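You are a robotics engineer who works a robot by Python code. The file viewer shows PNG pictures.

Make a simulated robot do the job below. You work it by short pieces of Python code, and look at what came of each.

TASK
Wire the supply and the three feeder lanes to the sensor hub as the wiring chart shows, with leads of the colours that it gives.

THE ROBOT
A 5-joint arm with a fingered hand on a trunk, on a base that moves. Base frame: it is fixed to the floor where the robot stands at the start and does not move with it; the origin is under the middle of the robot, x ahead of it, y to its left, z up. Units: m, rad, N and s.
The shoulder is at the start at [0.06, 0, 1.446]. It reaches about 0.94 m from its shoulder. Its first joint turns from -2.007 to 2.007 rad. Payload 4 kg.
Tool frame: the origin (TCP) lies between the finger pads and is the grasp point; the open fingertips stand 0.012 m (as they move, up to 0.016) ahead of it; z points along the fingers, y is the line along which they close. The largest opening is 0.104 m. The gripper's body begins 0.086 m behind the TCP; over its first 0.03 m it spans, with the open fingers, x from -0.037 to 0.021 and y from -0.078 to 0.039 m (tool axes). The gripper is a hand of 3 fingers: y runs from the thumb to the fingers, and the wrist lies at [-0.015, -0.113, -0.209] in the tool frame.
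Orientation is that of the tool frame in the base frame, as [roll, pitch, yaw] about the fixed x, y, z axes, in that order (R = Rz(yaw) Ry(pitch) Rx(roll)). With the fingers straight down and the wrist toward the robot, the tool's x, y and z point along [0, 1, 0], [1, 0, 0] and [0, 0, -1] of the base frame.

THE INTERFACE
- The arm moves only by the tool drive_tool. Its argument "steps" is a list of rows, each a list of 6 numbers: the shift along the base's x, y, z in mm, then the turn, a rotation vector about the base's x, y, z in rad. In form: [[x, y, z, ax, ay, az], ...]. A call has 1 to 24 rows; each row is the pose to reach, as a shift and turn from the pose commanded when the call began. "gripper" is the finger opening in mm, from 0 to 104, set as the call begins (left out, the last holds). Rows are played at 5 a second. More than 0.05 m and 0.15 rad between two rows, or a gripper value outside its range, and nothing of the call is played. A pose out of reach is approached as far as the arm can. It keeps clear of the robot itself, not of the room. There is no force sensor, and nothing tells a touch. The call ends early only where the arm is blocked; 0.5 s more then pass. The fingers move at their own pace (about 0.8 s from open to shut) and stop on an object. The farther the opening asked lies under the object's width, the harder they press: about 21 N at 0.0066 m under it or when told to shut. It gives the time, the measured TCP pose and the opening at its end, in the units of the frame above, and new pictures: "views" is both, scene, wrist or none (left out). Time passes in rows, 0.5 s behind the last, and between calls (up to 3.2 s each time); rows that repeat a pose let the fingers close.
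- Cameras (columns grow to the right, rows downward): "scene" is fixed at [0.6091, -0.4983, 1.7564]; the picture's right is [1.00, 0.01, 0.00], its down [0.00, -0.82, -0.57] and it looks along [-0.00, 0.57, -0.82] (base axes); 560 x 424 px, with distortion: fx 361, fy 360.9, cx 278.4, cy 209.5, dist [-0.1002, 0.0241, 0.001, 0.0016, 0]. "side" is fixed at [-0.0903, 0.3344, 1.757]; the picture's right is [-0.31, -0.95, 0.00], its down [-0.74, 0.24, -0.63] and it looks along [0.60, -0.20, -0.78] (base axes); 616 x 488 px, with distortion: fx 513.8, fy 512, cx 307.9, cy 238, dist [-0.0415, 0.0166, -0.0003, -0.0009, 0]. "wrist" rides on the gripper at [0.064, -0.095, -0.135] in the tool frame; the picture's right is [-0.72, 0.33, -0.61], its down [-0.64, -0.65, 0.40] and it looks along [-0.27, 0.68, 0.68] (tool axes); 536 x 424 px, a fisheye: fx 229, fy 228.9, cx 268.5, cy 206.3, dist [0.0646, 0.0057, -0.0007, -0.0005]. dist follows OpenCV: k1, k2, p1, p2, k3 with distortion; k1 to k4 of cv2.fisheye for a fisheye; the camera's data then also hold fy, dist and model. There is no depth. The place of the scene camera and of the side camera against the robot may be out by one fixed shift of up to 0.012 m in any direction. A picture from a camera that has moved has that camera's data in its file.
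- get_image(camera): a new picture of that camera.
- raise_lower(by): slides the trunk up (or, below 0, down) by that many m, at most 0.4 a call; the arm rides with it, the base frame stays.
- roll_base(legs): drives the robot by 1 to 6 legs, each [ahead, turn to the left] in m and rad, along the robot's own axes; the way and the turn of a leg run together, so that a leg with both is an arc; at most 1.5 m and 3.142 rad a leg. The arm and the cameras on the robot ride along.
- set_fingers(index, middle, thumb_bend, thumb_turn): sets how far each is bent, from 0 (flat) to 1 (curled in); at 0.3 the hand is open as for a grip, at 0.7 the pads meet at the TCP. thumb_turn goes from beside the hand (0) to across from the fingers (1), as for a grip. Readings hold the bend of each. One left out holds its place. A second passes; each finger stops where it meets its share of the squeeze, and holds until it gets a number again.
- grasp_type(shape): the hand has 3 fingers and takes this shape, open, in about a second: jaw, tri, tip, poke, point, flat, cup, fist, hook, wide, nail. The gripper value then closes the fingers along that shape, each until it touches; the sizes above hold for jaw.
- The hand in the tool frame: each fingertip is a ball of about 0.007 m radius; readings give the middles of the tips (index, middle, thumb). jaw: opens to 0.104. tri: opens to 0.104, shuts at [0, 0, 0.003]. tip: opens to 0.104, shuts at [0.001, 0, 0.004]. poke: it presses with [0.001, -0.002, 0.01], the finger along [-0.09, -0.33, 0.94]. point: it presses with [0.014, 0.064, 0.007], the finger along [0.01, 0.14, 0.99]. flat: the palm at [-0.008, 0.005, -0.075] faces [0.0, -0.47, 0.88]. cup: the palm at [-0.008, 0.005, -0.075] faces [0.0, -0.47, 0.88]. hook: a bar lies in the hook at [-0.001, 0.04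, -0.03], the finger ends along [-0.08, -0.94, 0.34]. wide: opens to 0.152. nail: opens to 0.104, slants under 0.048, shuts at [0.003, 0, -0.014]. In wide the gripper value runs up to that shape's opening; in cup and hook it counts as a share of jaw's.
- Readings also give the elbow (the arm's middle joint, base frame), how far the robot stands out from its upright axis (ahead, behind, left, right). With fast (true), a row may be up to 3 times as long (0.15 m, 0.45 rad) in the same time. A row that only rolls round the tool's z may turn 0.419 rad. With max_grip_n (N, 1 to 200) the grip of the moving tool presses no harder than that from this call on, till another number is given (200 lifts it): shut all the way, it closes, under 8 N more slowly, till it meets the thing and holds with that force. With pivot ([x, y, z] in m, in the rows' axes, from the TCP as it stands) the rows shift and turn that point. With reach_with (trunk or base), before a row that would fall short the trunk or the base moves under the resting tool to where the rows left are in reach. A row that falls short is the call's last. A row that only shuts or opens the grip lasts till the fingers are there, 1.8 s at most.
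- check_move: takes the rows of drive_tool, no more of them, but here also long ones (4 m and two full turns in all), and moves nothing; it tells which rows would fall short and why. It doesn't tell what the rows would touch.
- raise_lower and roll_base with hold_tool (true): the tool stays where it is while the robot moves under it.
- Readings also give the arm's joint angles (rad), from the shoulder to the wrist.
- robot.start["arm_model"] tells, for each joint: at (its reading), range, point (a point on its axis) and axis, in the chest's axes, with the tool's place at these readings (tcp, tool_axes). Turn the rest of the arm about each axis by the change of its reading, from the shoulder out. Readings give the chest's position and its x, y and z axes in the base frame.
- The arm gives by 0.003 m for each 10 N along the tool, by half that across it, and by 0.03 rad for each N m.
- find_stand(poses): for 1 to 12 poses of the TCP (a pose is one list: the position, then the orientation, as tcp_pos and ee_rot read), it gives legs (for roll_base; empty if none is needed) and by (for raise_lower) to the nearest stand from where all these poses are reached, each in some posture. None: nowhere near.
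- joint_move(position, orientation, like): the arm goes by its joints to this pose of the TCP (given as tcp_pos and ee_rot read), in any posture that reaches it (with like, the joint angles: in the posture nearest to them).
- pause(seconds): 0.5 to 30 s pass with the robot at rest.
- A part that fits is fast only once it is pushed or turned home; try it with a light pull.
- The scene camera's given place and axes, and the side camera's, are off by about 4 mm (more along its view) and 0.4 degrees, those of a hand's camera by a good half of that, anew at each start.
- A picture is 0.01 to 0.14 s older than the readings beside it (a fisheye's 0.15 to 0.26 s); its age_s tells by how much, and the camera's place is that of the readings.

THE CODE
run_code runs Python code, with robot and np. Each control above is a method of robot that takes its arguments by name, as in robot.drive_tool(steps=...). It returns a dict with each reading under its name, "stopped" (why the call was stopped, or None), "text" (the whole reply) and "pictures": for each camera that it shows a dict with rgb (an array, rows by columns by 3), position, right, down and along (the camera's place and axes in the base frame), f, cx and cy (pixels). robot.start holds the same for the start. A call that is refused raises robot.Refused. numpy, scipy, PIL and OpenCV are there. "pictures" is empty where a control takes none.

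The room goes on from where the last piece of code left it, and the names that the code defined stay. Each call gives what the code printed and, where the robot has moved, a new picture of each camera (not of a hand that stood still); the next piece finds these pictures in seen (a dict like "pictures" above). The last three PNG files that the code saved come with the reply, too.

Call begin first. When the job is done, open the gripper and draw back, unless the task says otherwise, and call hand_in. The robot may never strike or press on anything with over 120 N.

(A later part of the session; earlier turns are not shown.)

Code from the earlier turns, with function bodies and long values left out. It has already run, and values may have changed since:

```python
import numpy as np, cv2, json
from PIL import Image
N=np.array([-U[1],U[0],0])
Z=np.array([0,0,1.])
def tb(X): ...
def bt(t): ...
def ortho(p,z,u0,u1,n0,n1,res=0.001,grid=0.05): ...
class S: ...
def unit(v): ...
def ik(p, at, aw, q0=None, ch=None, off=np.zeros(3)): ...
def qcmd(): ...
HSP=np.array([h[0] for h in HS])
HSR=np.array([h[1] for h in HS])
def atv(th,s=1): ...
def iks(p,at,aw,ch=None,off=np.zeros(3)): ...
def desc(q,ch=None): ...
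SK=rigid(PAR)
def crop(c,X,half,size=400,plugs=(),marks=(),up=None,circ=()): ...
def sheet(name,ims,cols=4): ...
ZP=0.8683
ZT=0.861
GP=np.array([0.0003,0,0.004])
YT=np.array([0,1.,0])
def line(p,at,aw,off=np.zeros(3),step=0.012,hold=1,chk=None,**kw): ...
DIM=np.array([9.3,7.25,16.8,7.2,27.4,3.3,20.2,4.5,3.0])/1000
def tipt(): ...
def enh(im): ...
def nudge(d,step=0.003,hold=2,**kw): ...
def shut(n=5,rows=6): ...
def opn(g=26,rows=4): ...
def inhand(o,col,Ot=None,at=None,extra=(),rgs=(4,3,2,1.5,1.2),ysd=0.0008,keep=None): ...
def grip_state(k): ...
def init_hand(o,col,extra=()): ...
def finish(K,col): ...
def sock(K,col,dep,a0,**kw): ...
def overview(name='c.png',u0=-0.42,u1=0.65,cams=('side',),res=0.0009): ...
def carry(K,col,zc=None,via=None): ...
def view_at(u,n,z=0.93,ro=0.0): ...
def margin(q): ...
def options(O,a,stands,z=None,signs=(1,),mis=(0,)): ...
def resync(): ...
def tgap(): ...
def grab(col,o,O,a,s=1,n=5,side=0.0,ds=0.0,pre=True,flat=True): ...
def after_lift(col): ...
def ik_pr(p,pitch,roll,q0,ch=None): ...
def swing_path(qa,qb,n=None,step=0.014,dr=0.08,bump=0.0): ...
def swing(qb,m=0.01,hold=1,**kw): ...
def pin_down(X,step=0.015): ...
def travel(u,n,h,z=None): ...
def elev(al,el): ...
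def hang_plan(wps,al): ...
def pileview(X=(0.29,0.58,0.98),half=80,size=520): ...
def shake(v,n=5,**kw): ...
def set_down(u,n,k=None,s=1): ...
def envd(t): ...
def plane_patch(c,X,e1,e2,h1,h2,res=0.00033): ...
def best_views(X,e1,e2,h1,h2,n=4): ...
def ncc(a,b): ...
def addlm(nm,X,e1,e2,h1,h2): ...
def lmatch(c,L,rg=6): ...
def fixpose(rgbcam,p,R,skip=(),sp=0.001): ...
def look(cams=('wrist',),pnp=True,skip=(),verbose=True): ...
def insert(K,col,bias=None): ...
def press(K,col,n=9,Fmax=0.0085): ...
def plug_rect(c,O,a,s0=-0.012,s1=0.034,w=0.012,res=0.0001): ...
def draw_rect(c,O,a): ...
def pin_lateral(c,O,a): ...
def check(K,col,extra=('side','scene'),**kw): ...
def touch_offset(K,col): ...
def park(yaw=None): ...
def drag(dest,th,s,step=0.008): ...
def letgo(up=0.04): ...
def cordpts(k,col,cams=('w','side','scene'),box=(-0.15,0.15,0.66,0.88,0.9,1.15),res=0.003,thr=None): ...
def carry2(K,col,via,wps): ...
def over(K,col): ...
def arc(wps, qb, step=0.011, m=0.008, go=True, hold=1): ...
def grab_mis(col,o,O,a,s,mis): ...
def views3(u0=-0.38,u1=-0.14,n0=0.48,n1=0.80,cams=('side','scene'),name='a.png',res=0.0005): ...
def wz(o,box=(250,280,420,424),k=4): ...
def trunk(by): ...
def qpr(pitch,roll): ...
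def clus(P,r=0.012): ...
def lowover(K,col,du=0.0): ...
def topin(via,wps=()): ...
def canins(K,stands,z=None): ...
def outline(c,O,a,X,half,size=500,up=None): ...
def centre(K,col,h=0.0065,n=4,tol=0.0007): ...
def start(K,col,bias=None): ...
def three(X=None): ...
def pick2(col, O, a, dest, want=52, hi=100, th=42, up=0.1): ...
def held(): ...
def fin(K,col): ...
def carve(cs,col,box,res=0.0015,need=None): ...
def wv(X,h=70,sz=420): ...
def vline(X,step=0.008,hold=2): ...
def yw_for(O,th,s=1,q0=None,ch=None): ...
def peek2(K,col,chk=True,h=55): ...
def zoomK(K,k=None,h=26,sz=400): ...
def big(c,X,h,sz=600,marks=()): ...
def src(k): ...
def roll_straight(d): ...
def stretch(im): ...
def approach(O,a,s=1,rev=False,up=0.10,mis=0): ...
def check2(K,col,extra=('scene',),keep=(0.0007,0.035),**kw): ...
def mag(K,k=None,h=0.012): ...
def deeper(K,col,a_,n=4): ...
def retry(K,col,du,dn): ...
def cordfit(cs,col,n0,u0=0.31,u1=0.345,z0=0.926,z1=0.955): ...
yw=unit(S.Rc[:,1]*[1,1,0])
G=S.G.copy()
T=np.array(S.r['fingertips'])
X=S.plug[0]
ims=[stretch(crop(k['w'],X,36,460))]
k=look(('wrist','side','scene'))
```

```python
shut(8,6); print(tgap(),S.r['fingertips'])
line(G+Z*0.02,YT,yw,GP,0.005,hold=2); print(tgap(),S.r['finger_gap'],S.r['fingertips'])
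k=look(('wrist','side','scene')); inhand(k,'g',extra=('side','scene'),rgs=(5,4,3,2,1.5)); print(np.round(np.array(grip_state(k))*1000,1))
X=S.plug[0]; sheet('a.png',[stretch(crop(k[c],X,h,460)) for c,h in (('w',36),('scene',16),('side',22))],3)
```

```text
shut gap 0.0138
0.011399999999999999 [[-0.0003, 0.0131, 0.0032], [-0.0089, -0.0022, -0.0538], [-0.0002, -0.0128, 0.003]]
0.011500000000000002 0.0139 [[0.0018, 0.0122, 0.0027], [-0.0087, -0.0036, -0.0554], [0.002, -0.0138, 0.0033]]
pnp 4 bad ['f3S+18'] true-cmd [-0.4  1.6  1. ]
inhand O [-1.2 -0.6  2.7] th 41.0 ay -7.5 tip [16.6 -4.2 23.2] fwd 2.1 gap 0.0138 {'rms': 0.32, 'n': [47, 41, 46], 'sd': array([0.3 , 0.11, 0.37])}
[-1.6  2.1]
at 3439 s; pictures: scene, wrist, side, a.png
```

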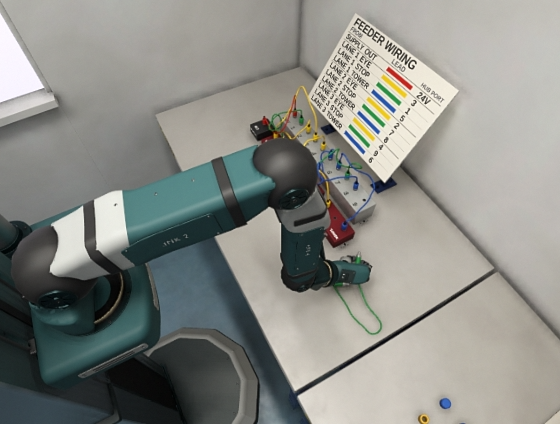

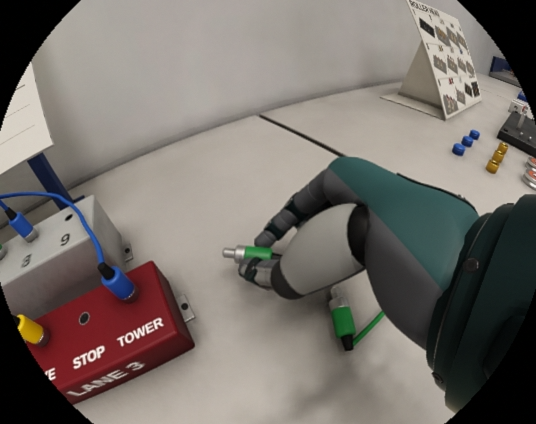

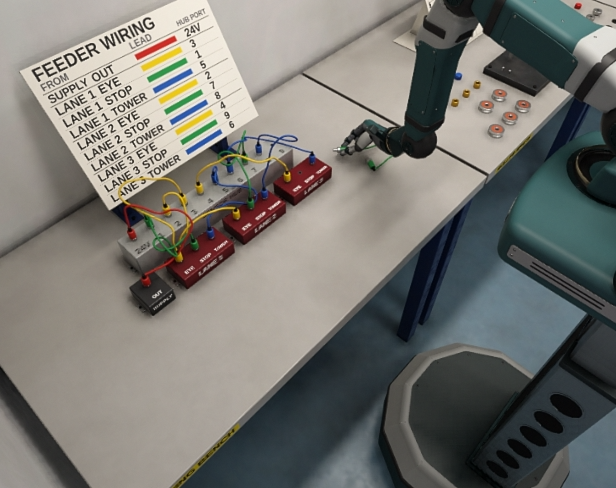

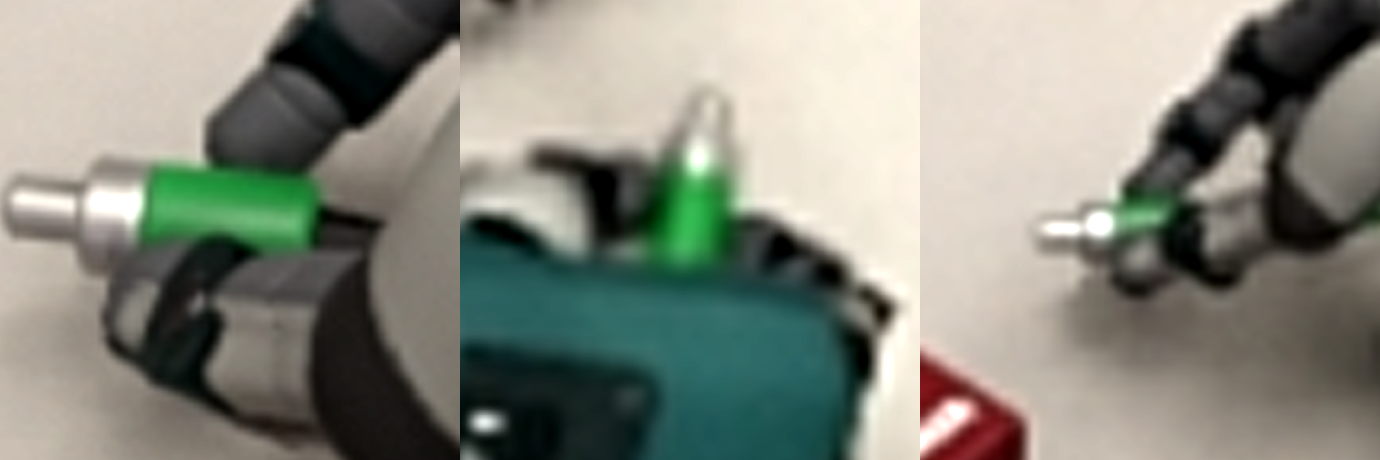

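```python
K='3S'; S.K=K
line(bt([0.435,0.66,0.915]),YT,yw,GP,0.008,hold=0); held()
q0=qcmd(); X=bt([0.40,0.63,0.905]); sols=[q for q in iks(X,S.at,-Z,None,tipt()) if q[3]<0.5]; qb=min(sols,key=lambda q:np.abs(q-q0).sum()); print(desc(q0)); print(desc(qb))
qm=q0+(qb-q0)*0.5
swing(qm,step=0.008); held(); print(tgap(),S.r['finger_gap'],np.round(tb(S.pc),3))
swing(qb,step=0.008); held(); print(tgap(),S.r['finger_gap'])
k=look(('wrist','side','scene')); inhand(k,'g',extra=('side','scene'),rgs=(5,4,3,2,1.5)); print(np.round(np.array(grip_state(k))*1000,1))
X=S.plug[0]; sheet('a.png',[stretch(crop(k[c],X,h,460,up=Z)) for c,h in (('w',36),('scene',16),('side',22))],3)
```

```text
q=[ 0.13  1.21  2.01 -1.1   1.09] psi=82 zaz=127 yaz=37 clr=(0.0526, 'table', 5)
q=[-0.05  1.09  2.13 -1.11 -0.87] psi=93 zaz=49 yaz=130 clr=(0.045, 'lanes', 2)
0.0107 0.0137 [0.407 0.636 0.913]
0.0107 0.0137
pnp 9 bad [] true-cmd [-0.9  1.5  1.4]
inhand O [-1.3 -0.6  3.8] th 58.3 ay -5.8 tip [21.9 -3.3 18.1] fwd 2.4 gap 0.0137 {'rms': 0.25, 'n': [45, 42, 39], 'sd': array([0.31, 0.14, 0.18])}
[-1.6  2.4]
at 3447 s; pictures: scene, wrist, side, a.png
```

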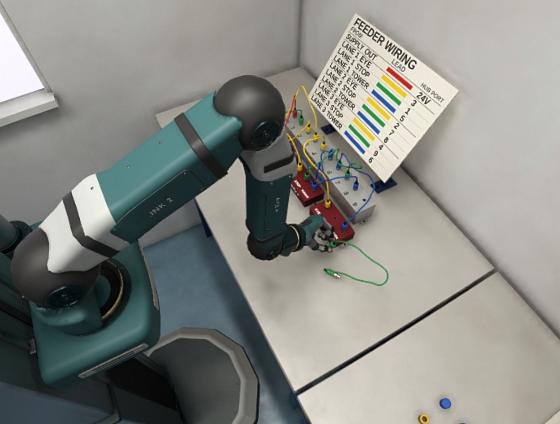

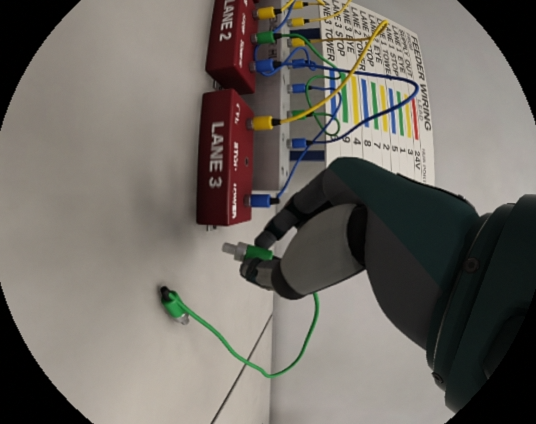

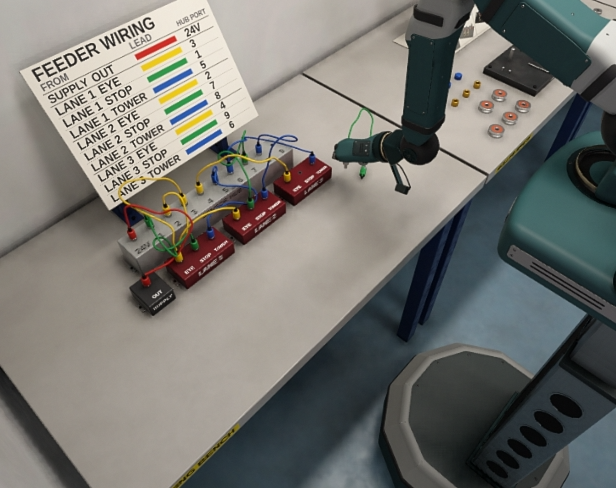

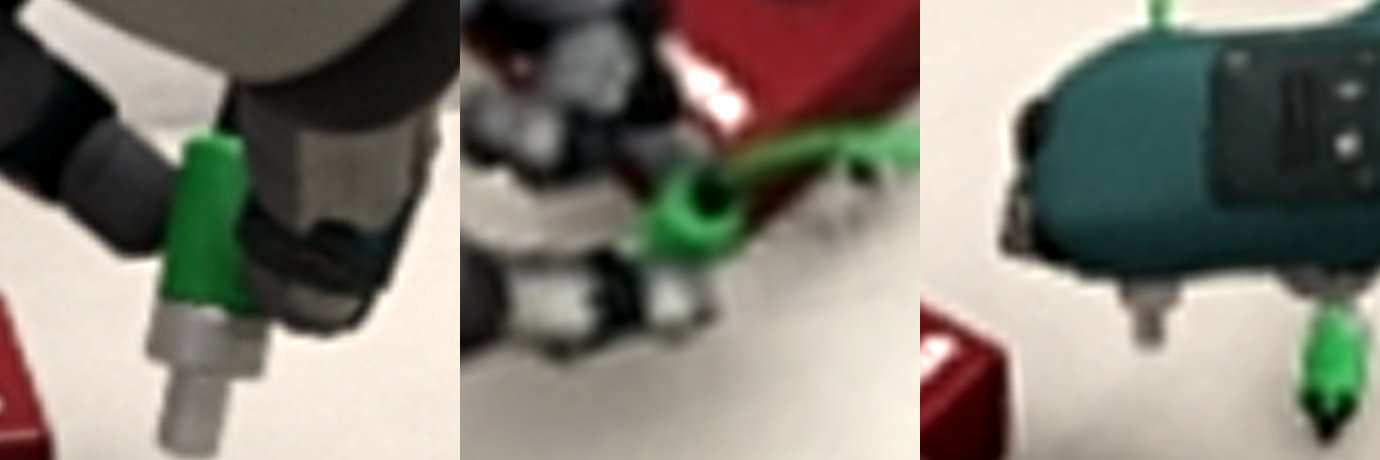

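```python
for th in (58,52,46,40):
    at=atv(th); 
    for X in (SK[K]-Z*0.004,SK[K]+Z*0.008-N*0.05,bt([0.40,0.63,0.905])):
        for q in iks(X,S.at if th==58 else at,-Z,None,tipt() if th==58 else S.Ot+at*DIM[4]):
            if q[3]<0.5: print(th,np.round(tb(X),3),desc(q))
S.w=k['w'];S.side=k['side'];S.scene=k['scene']
Image.fromarray(np.hstack([ortho(k[c],ZP,0.33,0.70,0.5,0.8,0.0007) for c in ('scene','side')])).save('b.png')
```

```text
58 [0.313 0.703 0.894] q=[-0.2   1.26  1.87 -1.19 -1.13] psi=102 zaz=62 yaz=148 clr=(-0.0057, 'plugs', 2)
58 [0.313 0.653 0.906] q=[-0.22  1.21  2.04 -1.32 -1.13] psi=103 zaz=63 yaz=149 clr=(0.0382, 'lanes', 2)
58 [0.4   0.63  0.905] q=[-0.06  1.22  2.12 -1.4  -1.13] psi=94 zaz=54 yaz=140 clr=(0.0435, 'lanes', 2)
52 [0.313 0.703 0.894] q=[-0.2   1.18  1.87 -0.97 -1.13] psi=102 zaz=58 yaz=148 clr=(-0.0066, 'plugs', 2)
52 [0.313 0.653 0.906] q=[-0.22  1.12  2.05 -1.09 -1.13] psi=103 zaz=59 yaz=149 clr=(0.0365, 'plugs', 2)
52 [0.4   0.63  0.905] q=[-0.06  1.12  2.14 -1.17 -1.13] psi=94 zaz=50 yaz=140 clr=(0.0417, 'lanes', 2)
46 [0.313 0.703 0.894] q=[-0.2   1.14  1.86 -0.84 -1.04] psi=101 zaz=55 yaz=145 clr=(-0.0042, 'plugs', 2)
46 [0.313 0.653 0.906] q=[-0.22  1.08  2.05 -0.96 -1.04] psi=102 zaz=56 yaz=146 clr=(0.0347, 'plugs', 2)
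46 [0.4   0.63  0.905] q=[-0.06  1.07  2.13 -1.05 -1.04] psi=93 zaz=47 yaz=137 clr=(0.0422, 'lanes', 2)
40 [0.313 0.703 0.894] q=[-0.19  1.11  1.85 -0.73 -0.95] psi=101 zaz=51 yaz=141 clr=(-0.001, 'plugs', 2)
40 [0.313 0.653 0.906] q=[-0.21  1.04  2.03 -0.84 -0.95] psi=102 zaz=52 yaz=142 clr=(0.0326, 'plugs', 2)
40 [0.4   0.63  0.905] q=[-0.05  1.03  2.12 -0.93 -0.95] psi=93 zaz=43 yaz=133 clr=(0.0425, 'lanes', 2)
at 3447 s; pictures: b.png
```

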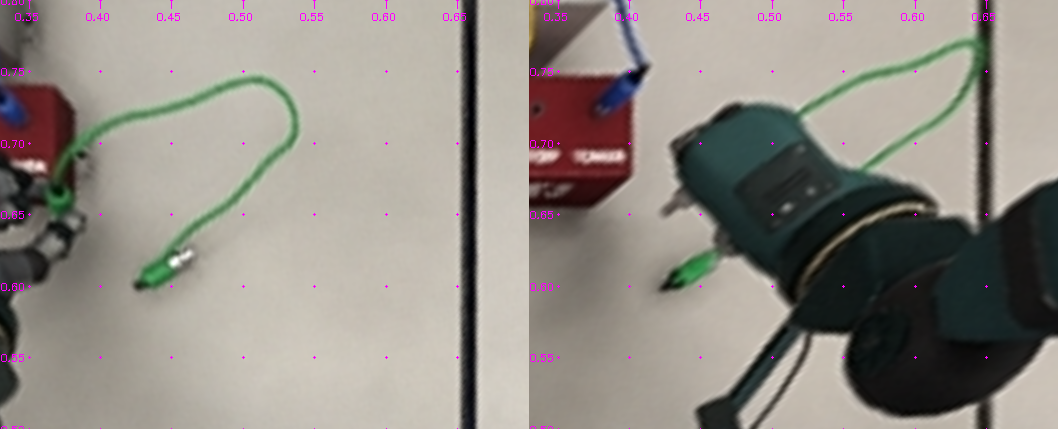

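```python
print(np.round(HSP,3),np.round(HSR,3))
at58=S.at.copy()
# keep present hand tilt, just move over and down
t=tb(S.pc+S.Rc@tipt()); print(np.round(t,3))
line(bt([0.365,0.612,0.885]),atv(45),-Z,tipt(),0.006,hold=0); line(bt([0.36,0.61,0.866]),atv(45),-Z,tipt(),0.005,hold=1); print(tgap(),S.r['finger_gap'])
shut(13,6); print(tgap())
k=look(('wrist','side','scene')); inhand(k,'g',extra=('side','scene'),rgs=(6,5,4,3,2,1.5)); print(np.round(np.array(grip_state(k))*1000,1))
X=S.plug[0]; sheet('a.png',[stretch(crop(k[c],X,h,460,[S.plug],up=Z)) for c,h in (('w',36),('scene',16),('side',22))],3)
```

```text
[[ 0.     0.017  0.003]
 [ 0.    -0.017  0.003]
 [ 0.     0.03  -0.018]
 [ 0.    -0.03  -0.02 ]
 [ 0.     0.038 -0.04 ]
 [-0.015  0.025 -0.028]
 [-0.009 -0.004 -0.047]
 [ 0.003 -0.04  -0.045]
 [ 0.003 -0.045 -0.075]
 [-0.007  0.025 -0.075]
 [-0.008 -0.01  -0.1  ]
 [-0.01  -0.045 -0.125]
 [-0.015 -0.075 -0.158]
 [-0.015 -0.113 -0.209]
 [ 0.066 -0.1   -0.143]] [0.008 0.008 0.01  0.011 0.011 0.011 0.008 0.015 0.02  0.027 0.03  0.035 0.042 0.046 0.026]
[0.394 0.626 0.905]
0.0107 0.0137
shut gap 0.0125
0.009099999999999999
pnp 5 bad [] true-cmd [-0.2  1.1  1. ]
inhand O [-0.5 -1.   2.8] th 61.9 ay -5.3 tip [23.6 -3.5 15.7] fwd 0.3 gap 0.0125 {'rms': 0.25, 'n': [43, 7, 30], 'sd': array([0.34, 0.2 , 0.2 ])}
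[-1.5  0.3]
at 3452 s; pictures: scene, wrist, side, a.png
```

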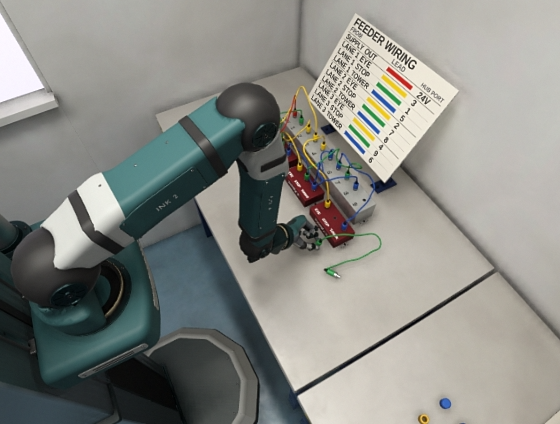

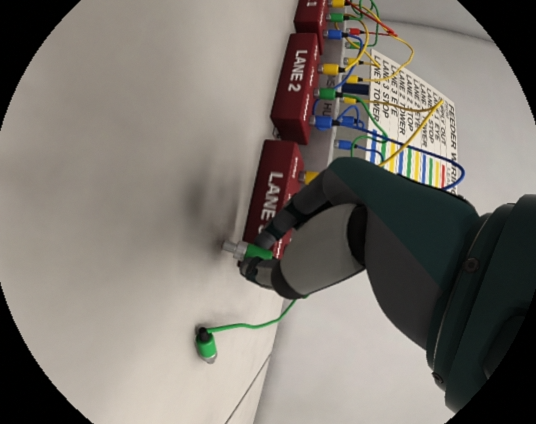

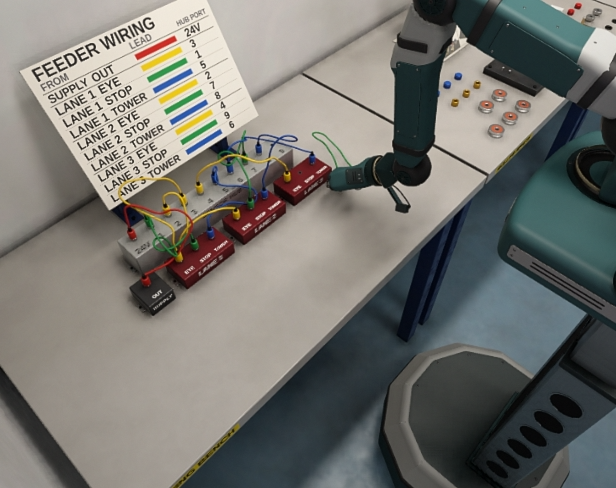

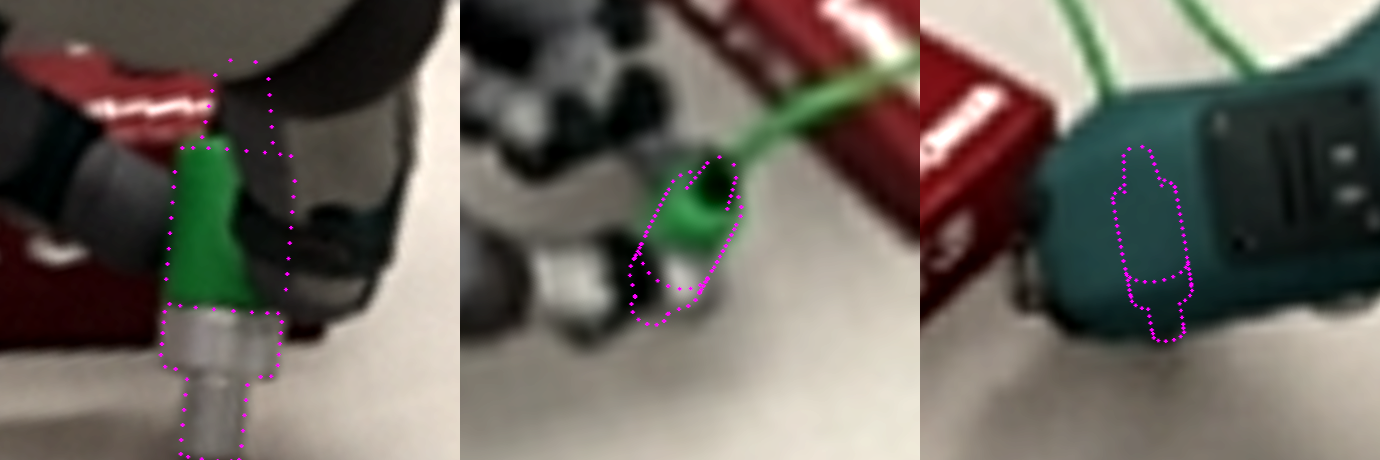

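```python
O_,a_=S.plug; tip=O_+a_*DIM[4]; print(np.round(tb(tip),4),np.round(tb(a_),3))
low=tb(tip)[2]-DIM[5]*np.sqrt(1-a_[2]**2)*0.7; dz=low-ZT; print('gap to table',dz)
nudge(-Z*(dz+0.0006),step=0.002,hold=2)
zh=unit(S.Rc[:,2]*[1,1,0]); l0=-(a_@zh); print('lean along z-az',np.degrees(np.arcsin(l0)))
L=DIM[4]; ph0=np.arcsin(l0); P=S.pc.copy()
for ph in np.linspace(ph0,np.radians(-4),5)[1:]:
    tgt=P+zh*L*(np.sin(ph)-np.sin(ph0))+Z*(L*(np.cos(ph)-np.cos(ph0))+DIM[5]*0.7*(abs(np.sin(ph))-np.sin(ph0)))
    nudge(tgt-S.pc,step=0.002,hold=0)
nudge(Z*0.0,hold=1); nudge(Z*0.005,step=0.003,hold=2); print(tgap(),S.r['finger_gap'])
S.at=atv(48); k=look(('wrist','side','scene')); init_hand(k,'g'); inhand(k,'g',extra=('side','scene'),rgs=(6,5,4,3,2,1.5)); print(np.round(np.array(grip_state(k))*1000,1))
X=S.plug[0]; sheet('a.png',[stretch(crop(k[c],X,h,460,[S.plug],up=Z)) for c,h in (('w',40),('scene',16),('side',22))],3)
```

```text
[0.358  0.6088 0.8676] [-0.115 -0.282 -0.952]
gap to table 0.005857431652076972
lean along z-az 16.932937044320617
0.010399999999999998 0.0104
pnp 2 bad [] true-cmd [-1.3  1.4  0.6]
inhand O [-0.2 -1.1  3.6] th 67.3 ay 2.3 tip [25.  -0.1 14.1] fwd 1.1 gap 0.0115 {'rms': 0.24, 'n': [43, 8, 34], 'sd': array([0.37, 0.22, 0.22])}
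[-2.1  1.1]
at 3460 s; pictures: scene, wrist, side, a.png
```

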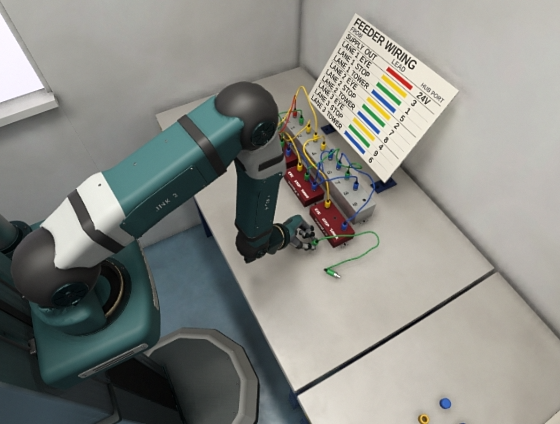

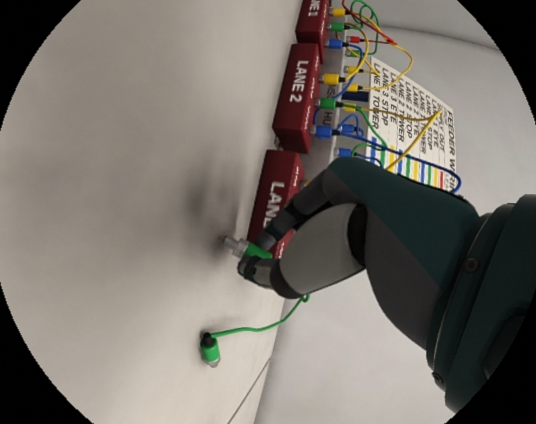

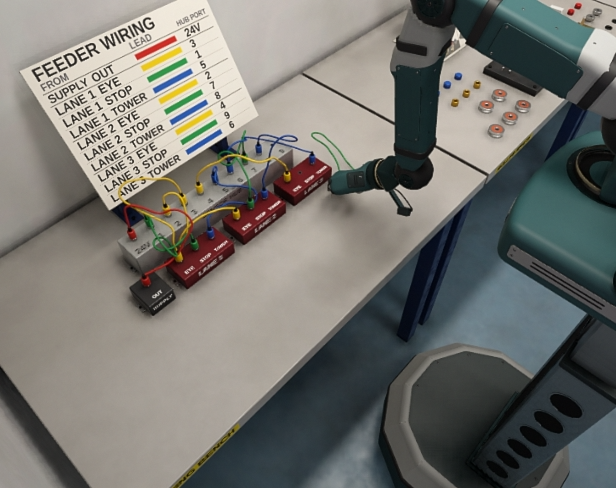

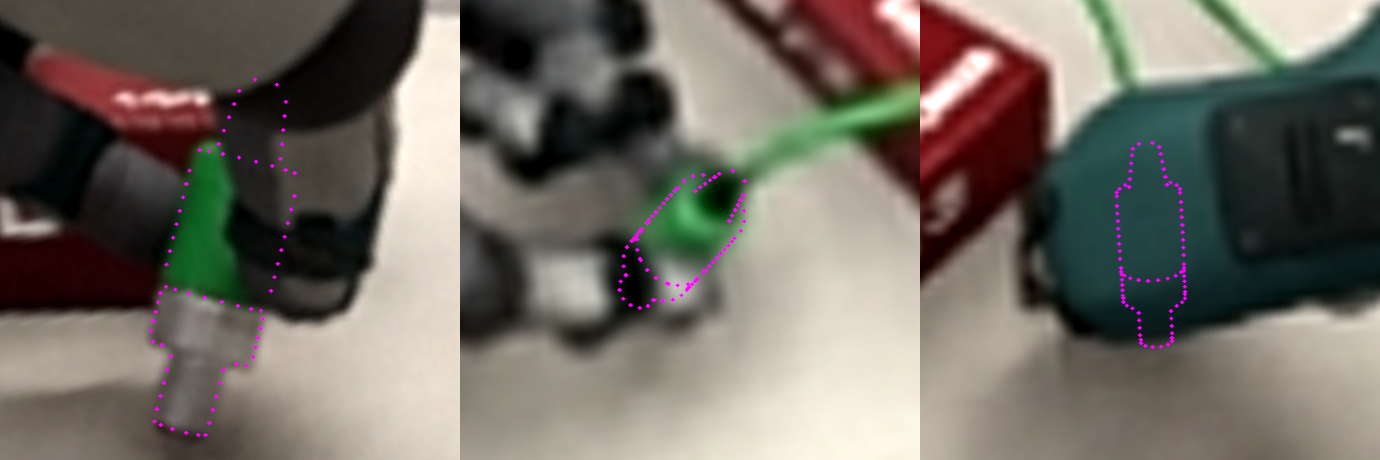

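```python
S.K=None
for w in [(0.345,0.595,0.88),(0.25,0.575,0.88),(0.17,0.565,0.88)]:
    line(bt(w),atv(45),-Z,tipt(),0.008,hold=0); held(); print(S.r['finger_gap'],tgap())
nudge(Z*0,hold=2)
k=look(('wrist','side','scene')); init_hand(k,'g'); inhand(k,'g',extra=('side','scene'),rgs=(6,5,4,3,2,1.5)); print(np.round(np.array(grip_state(k))*1000,1))
X=S.plug[0]; sheet('a.png',[stretch(crop(k[c],X,h,460,[S.plug],up=Z)) for c,h in (('w',40),('scene',16),('side',22))],3)
Image.fromarray(np.vstack([ortho(k[c],ZP,0.05,0.65,0.45,0.8,0.0007) for c in ('scene','side')])).save('b.png')
```

```text
0.0116 0.0111
0.0101 0.010899999999999998
0.0101 0.0107
pnp 5 bad [] true-cmd [-1.5  1.9  1. ]
inhand O [-0.  -1.   5.6] th 90.3 ay -0.1 tip [27.4 -1.   5.5] fwd 2.1 gap 0.01 {'rms': 0.22, 'n': [50, 0, 32], 'sd': array([0.35, 0.38, 0.26])}
[-1.4  2.1]
at 3469 s; pictures: scene, wrist, side, a.png, b.png
```

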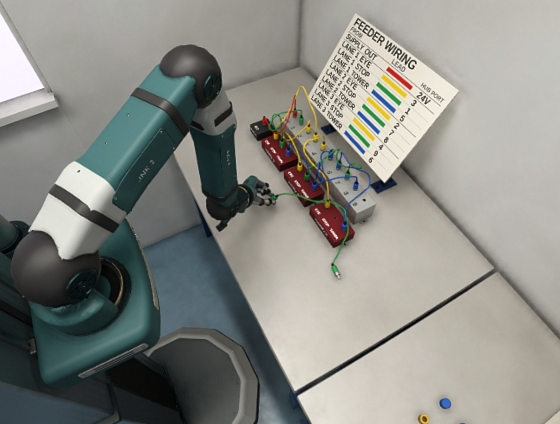

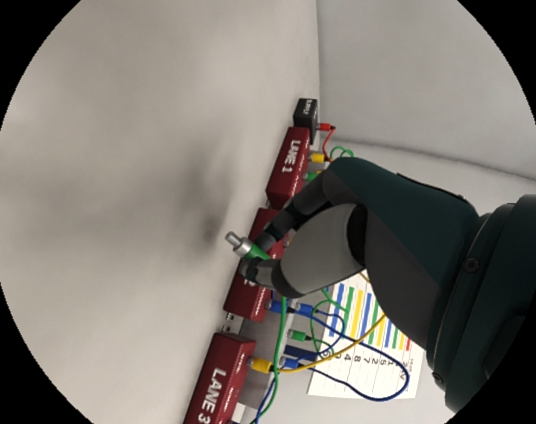

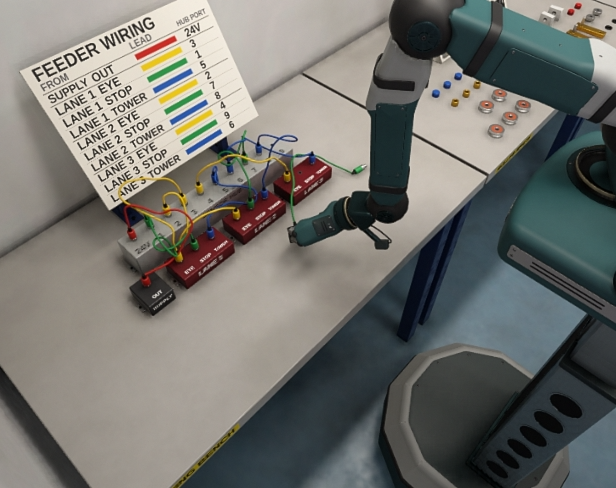

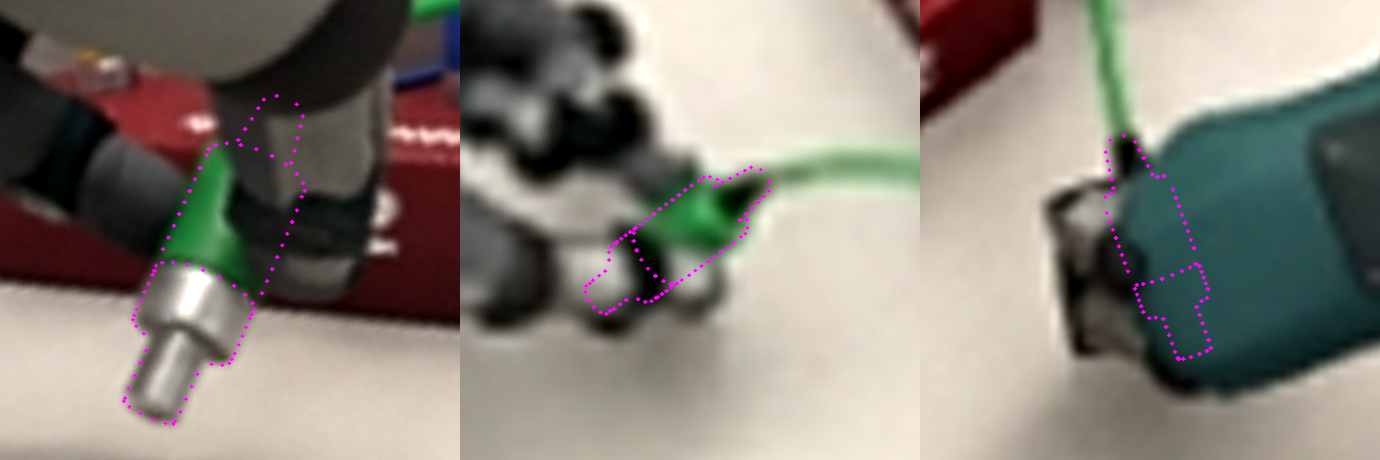

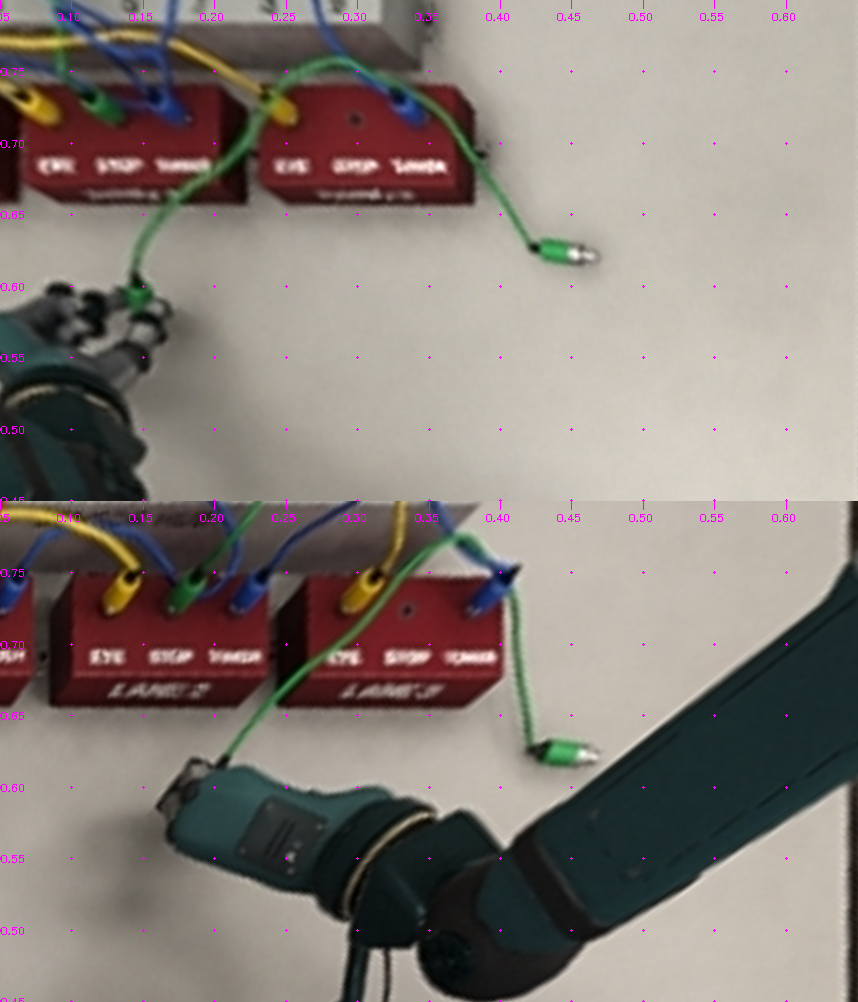

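```python
P=carve([k['side'],k['scene']],'g',(0.16,0.45,0.56,0.76,0.86,1.02),0.002,need=2); 
for c in sorted(clus(P,0.015),key=lambda c:c[0][0]):
    if c[1]>5: print(c)
sheet('a.png',[enh(crop(k[c],bt([0.33,0.69,0.93]),h,560,up=Z)) for c,h in (('scene',40),('side',52),('w',80))],3)
```

```text
([0.161, 0.703, 0.915], 49)
([0.162, 0.71, 0.964], 50)
([0.176, 0.745, 0.996], 65)
([0.187, 0.743, 1.014], 6)
([0.21, 0.631, 0.931], 139)
([0.217, 0.64, 0.927], 9)
([0.232, 0.649, 1.017], 48)
([0.298, 0.713, 0.939], 204)
([0.307, 0.702, 0.959], 55)
([0.315, 0.726, 0.926], 278)
([0.315, 0.714, 0.945], 87)
([0.319, 0.737, 0.901], 97)
([0.321, 0.741, 0.881], 12)
([0.331, 0.723, 0.931], 38)
([0.403, 0.661, 0.883], 10)
([0.414, 0.64, 0.874], 11)
([0.438, 0.623, 0.872], 668)
([0.443, 0.631, 0.86], 9)
at 3469 s; pictures: a.png
```

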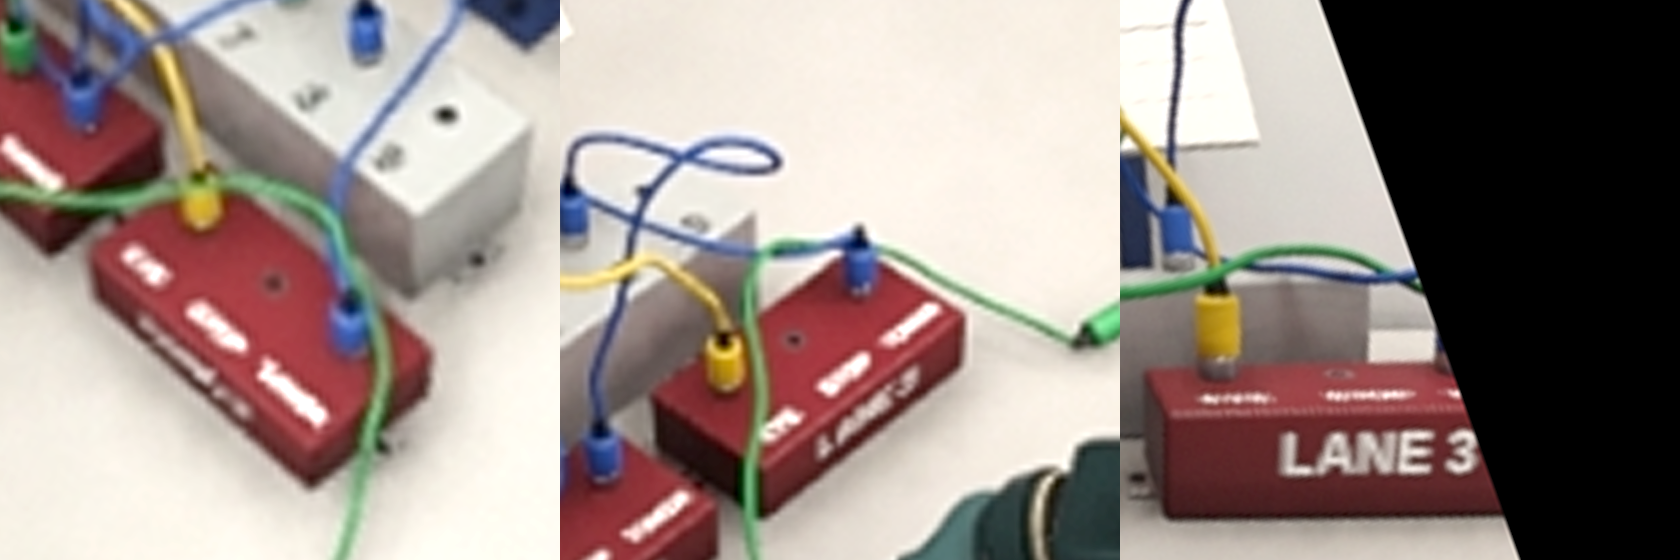

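```python
PT=GP.copy(); at45=atv(45)
print(np.round(tb(S.pc+S.Rc@GP),3), desc(qcmd()))
for w in [(0.22,0.585,0.94),(0.25,0.585,0.99),(0.23,0.565,1.01)]:
    q,e=ik(bt(w),at45,-Z,qcmd(),None,GP); print(e,desc(q))
for w in [(0.22,0.585,0.94),(0.25,0.585,0.99)]:
    line(bt(w),at45,-Z,GP,0.008,hold=0); held()
nudge(Z*0,hold=2); k=look(('wrist','side','scene'))
sheet('a.png',[enh(crop(k[c],bt([0.33,0.67,0.94]),h,560,up=Z)) for c,h in (('scene',52),('side',66),('w',110))],3)
```

```text
[0.173 0.575 0.905] q=[-0.52  1.15  2.08 -1.05 -1.03] psi=119 zaz=73 yaz=163 clr=(0.0494, 'table', 2)
4.2683525130543415e-13 q=[-0.42  1.04  2.18 -1.04 -1.03] psi=114 zaz=67 yaz=157 clr=(0.0848, 'table', 2)
2.40483354648288e-15 q=[-0.37  0.87  2.3  -1.   -1.03] psi=111 zaz=64 yaz=154 clr=(0.1209, 'lanes', 2)
4.955672414163552e-14 q=[-0.42  0.8   2.36 -0.99 -1.03] psi=114 zaz=67 yaz=157 clr=(0.15, 'lanes', 2)
Traceback (most recent call last):
  File "code320", line 6, in <module>
    line(bt(w),at45,-Z,GP,0.008,hold=0); held()
                                         ~~~~^^
  File "code162", line 2, in held
    g=tgap(); assert 0.0015<g<0.0145,('lost',g,S.r['finger_gap'])
                     ^^^^^^^^^^^^^^^
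AssertionError: ('lost', np.float64(-0.0054), 0.0001)
at 3472 s; pictures: scene, wrist, side
```

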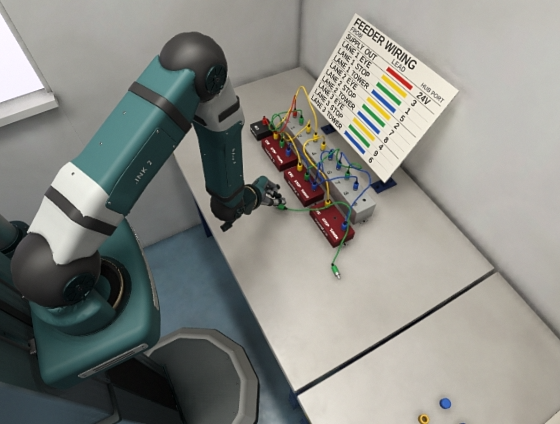

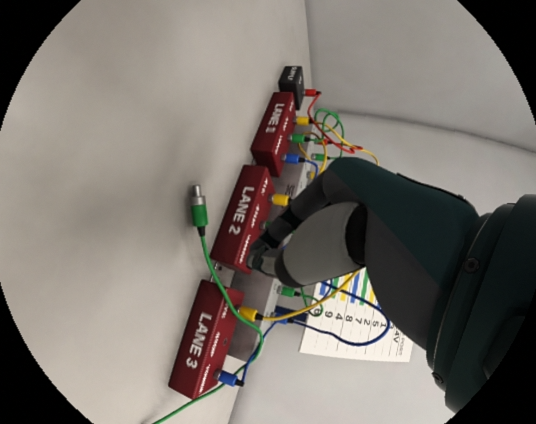

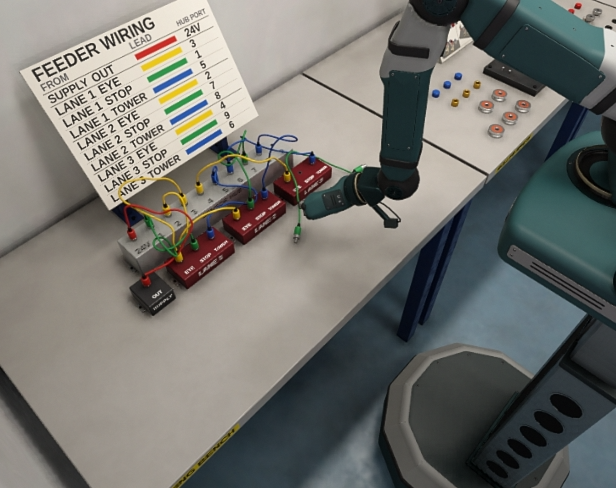

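```python
opn(26,3); line(bt([0.20,0.57,0.96]),at45,-Z,GP,0.012,hold=2)
k=look(('wrist','side','scene')); S.w=k['w'];S.side=k['side'];S.scene=k['scene']
Image.fromarray(np.vstack([ortho(k[c],ZP,0.05,0.55,0.48,0.78,0.0006) for c in ('scene','side')])).save('b.png')
sheet('a.png',[enh(crop(k[c],bt([0.30,0.68,0.92]),h,560,up=Z)) for c,h in (('scene',56),('side',70),('w',120))],3)
```

```text
pnp 11 bad [] true-cmd [-1.7  2.5  0.7]
at 3475 s; pictures: scene, wrist, side, b.png, a.png
```

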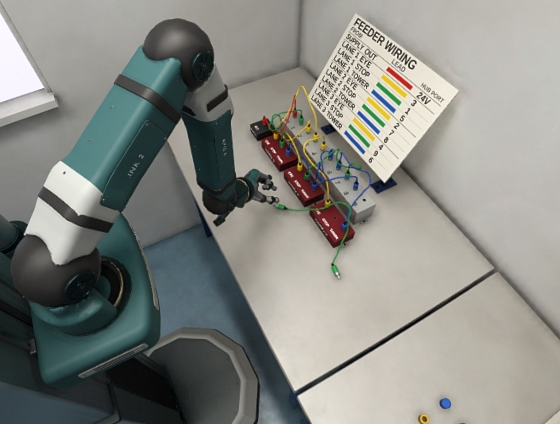

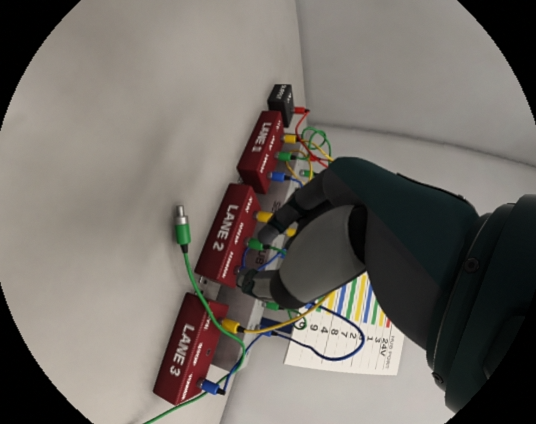

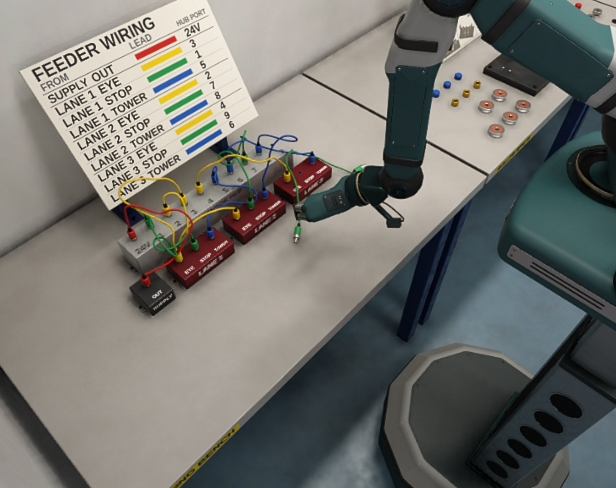

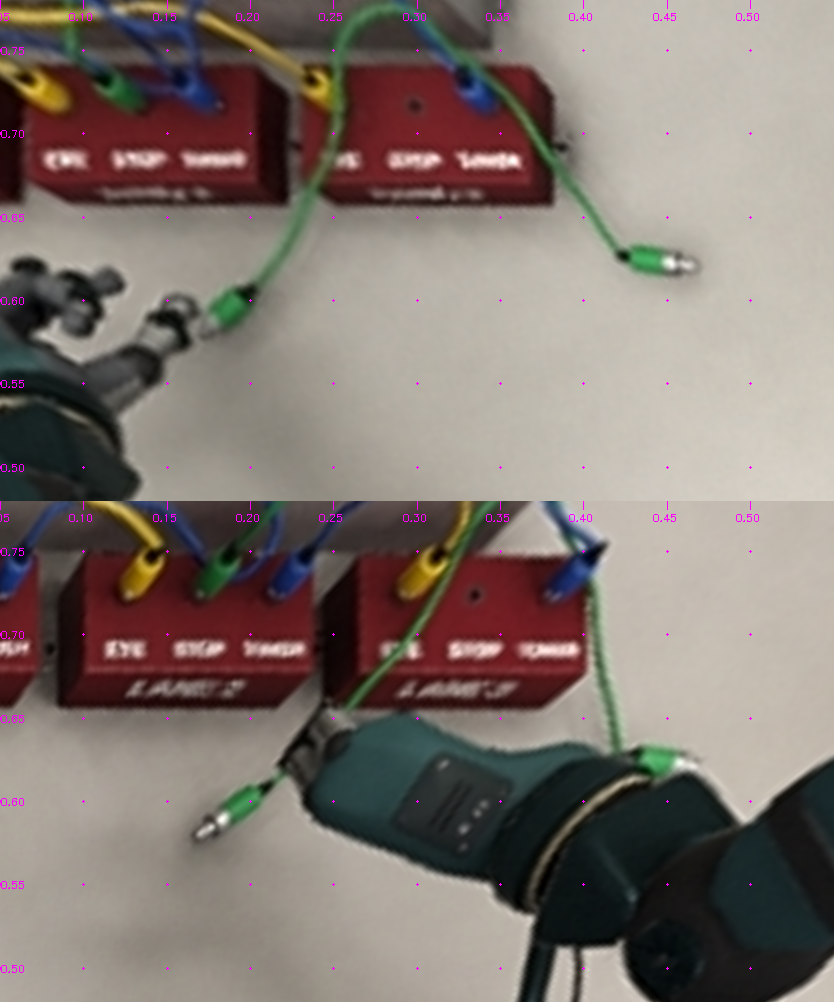

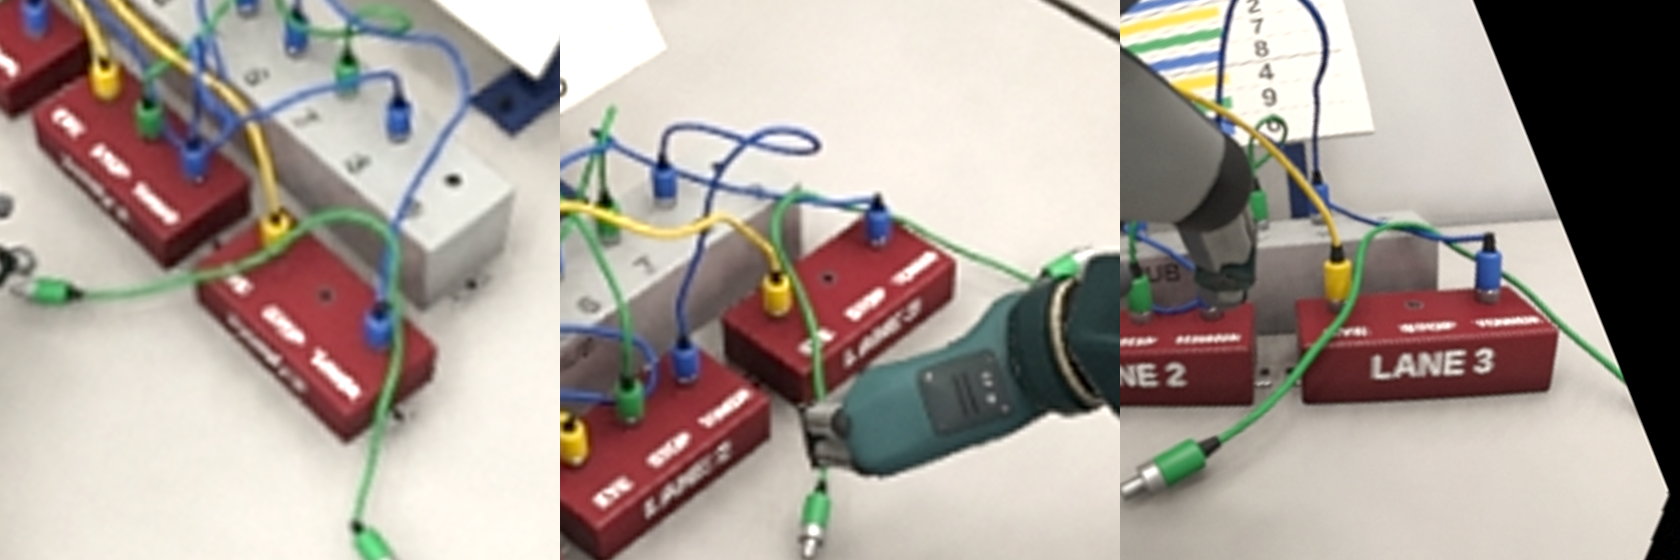

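```python
q=qcmd(); line(bt([0.22,0.56,1.0]),at45,-Z,GP,0.015,hold=0)
qb,e=ik_pr(bt([0.45,0.62,1.02]),2.3,0.3,q); swing(qb,step=0.025,dr=0.08,m=0.03,hold=0)
qb,e=ik_pr(bt([0.45,0.75,1.0]),2.3,0.5,q); swing(qb,step=0.02,dr=0.08,hold=3); o1=look(('wrist','side','scene'))
qb,e=ik_pr(bt([0.45,0.78,0.985]),2.05,-0.9,q); swing(qb,step=0.02,dr=0.08,hold=3); o2=look(('wrist','side','scene'))
for n0 in (0.75,0.77,0.78,0.79,0.80,0.81,0.83): print(n0,np.round(cordfit([o1['w'],o2['w'],o2['side'],k['scene']],'b',n0,u0=0.283,u1=0.345),4))
sheet('a.png',[enh(crop(o1['w'],SK['9'],75,560)),enh(crop(o2['w'],SK['9'],75,560,up=Z)),enh(crop(o2['side'],SK['9'],45,560,up=Z))],3)
```

```text
pnp 4 bad [] true-cmd [-1.3  0.7 -0. ]
pnp 3 bad [] true-cmd [-0.6  0.4  1.1]
0.75 [0.3191 0.9312 0.7234]
0.77 [0.3084 0.9287 0.45  ]
0.78 [0.3042 0.9291 0.2294]
0.79 [0.3004 0.9286 0.2894]
0.8 [0.2968 0.9289 0.3019]
0.81 [0.2924 0.9279 0.5335]
0.83 [0.2866 0.9305 0.3906]
at 3488 s; pictures: scene, wrist, side, a.png
```

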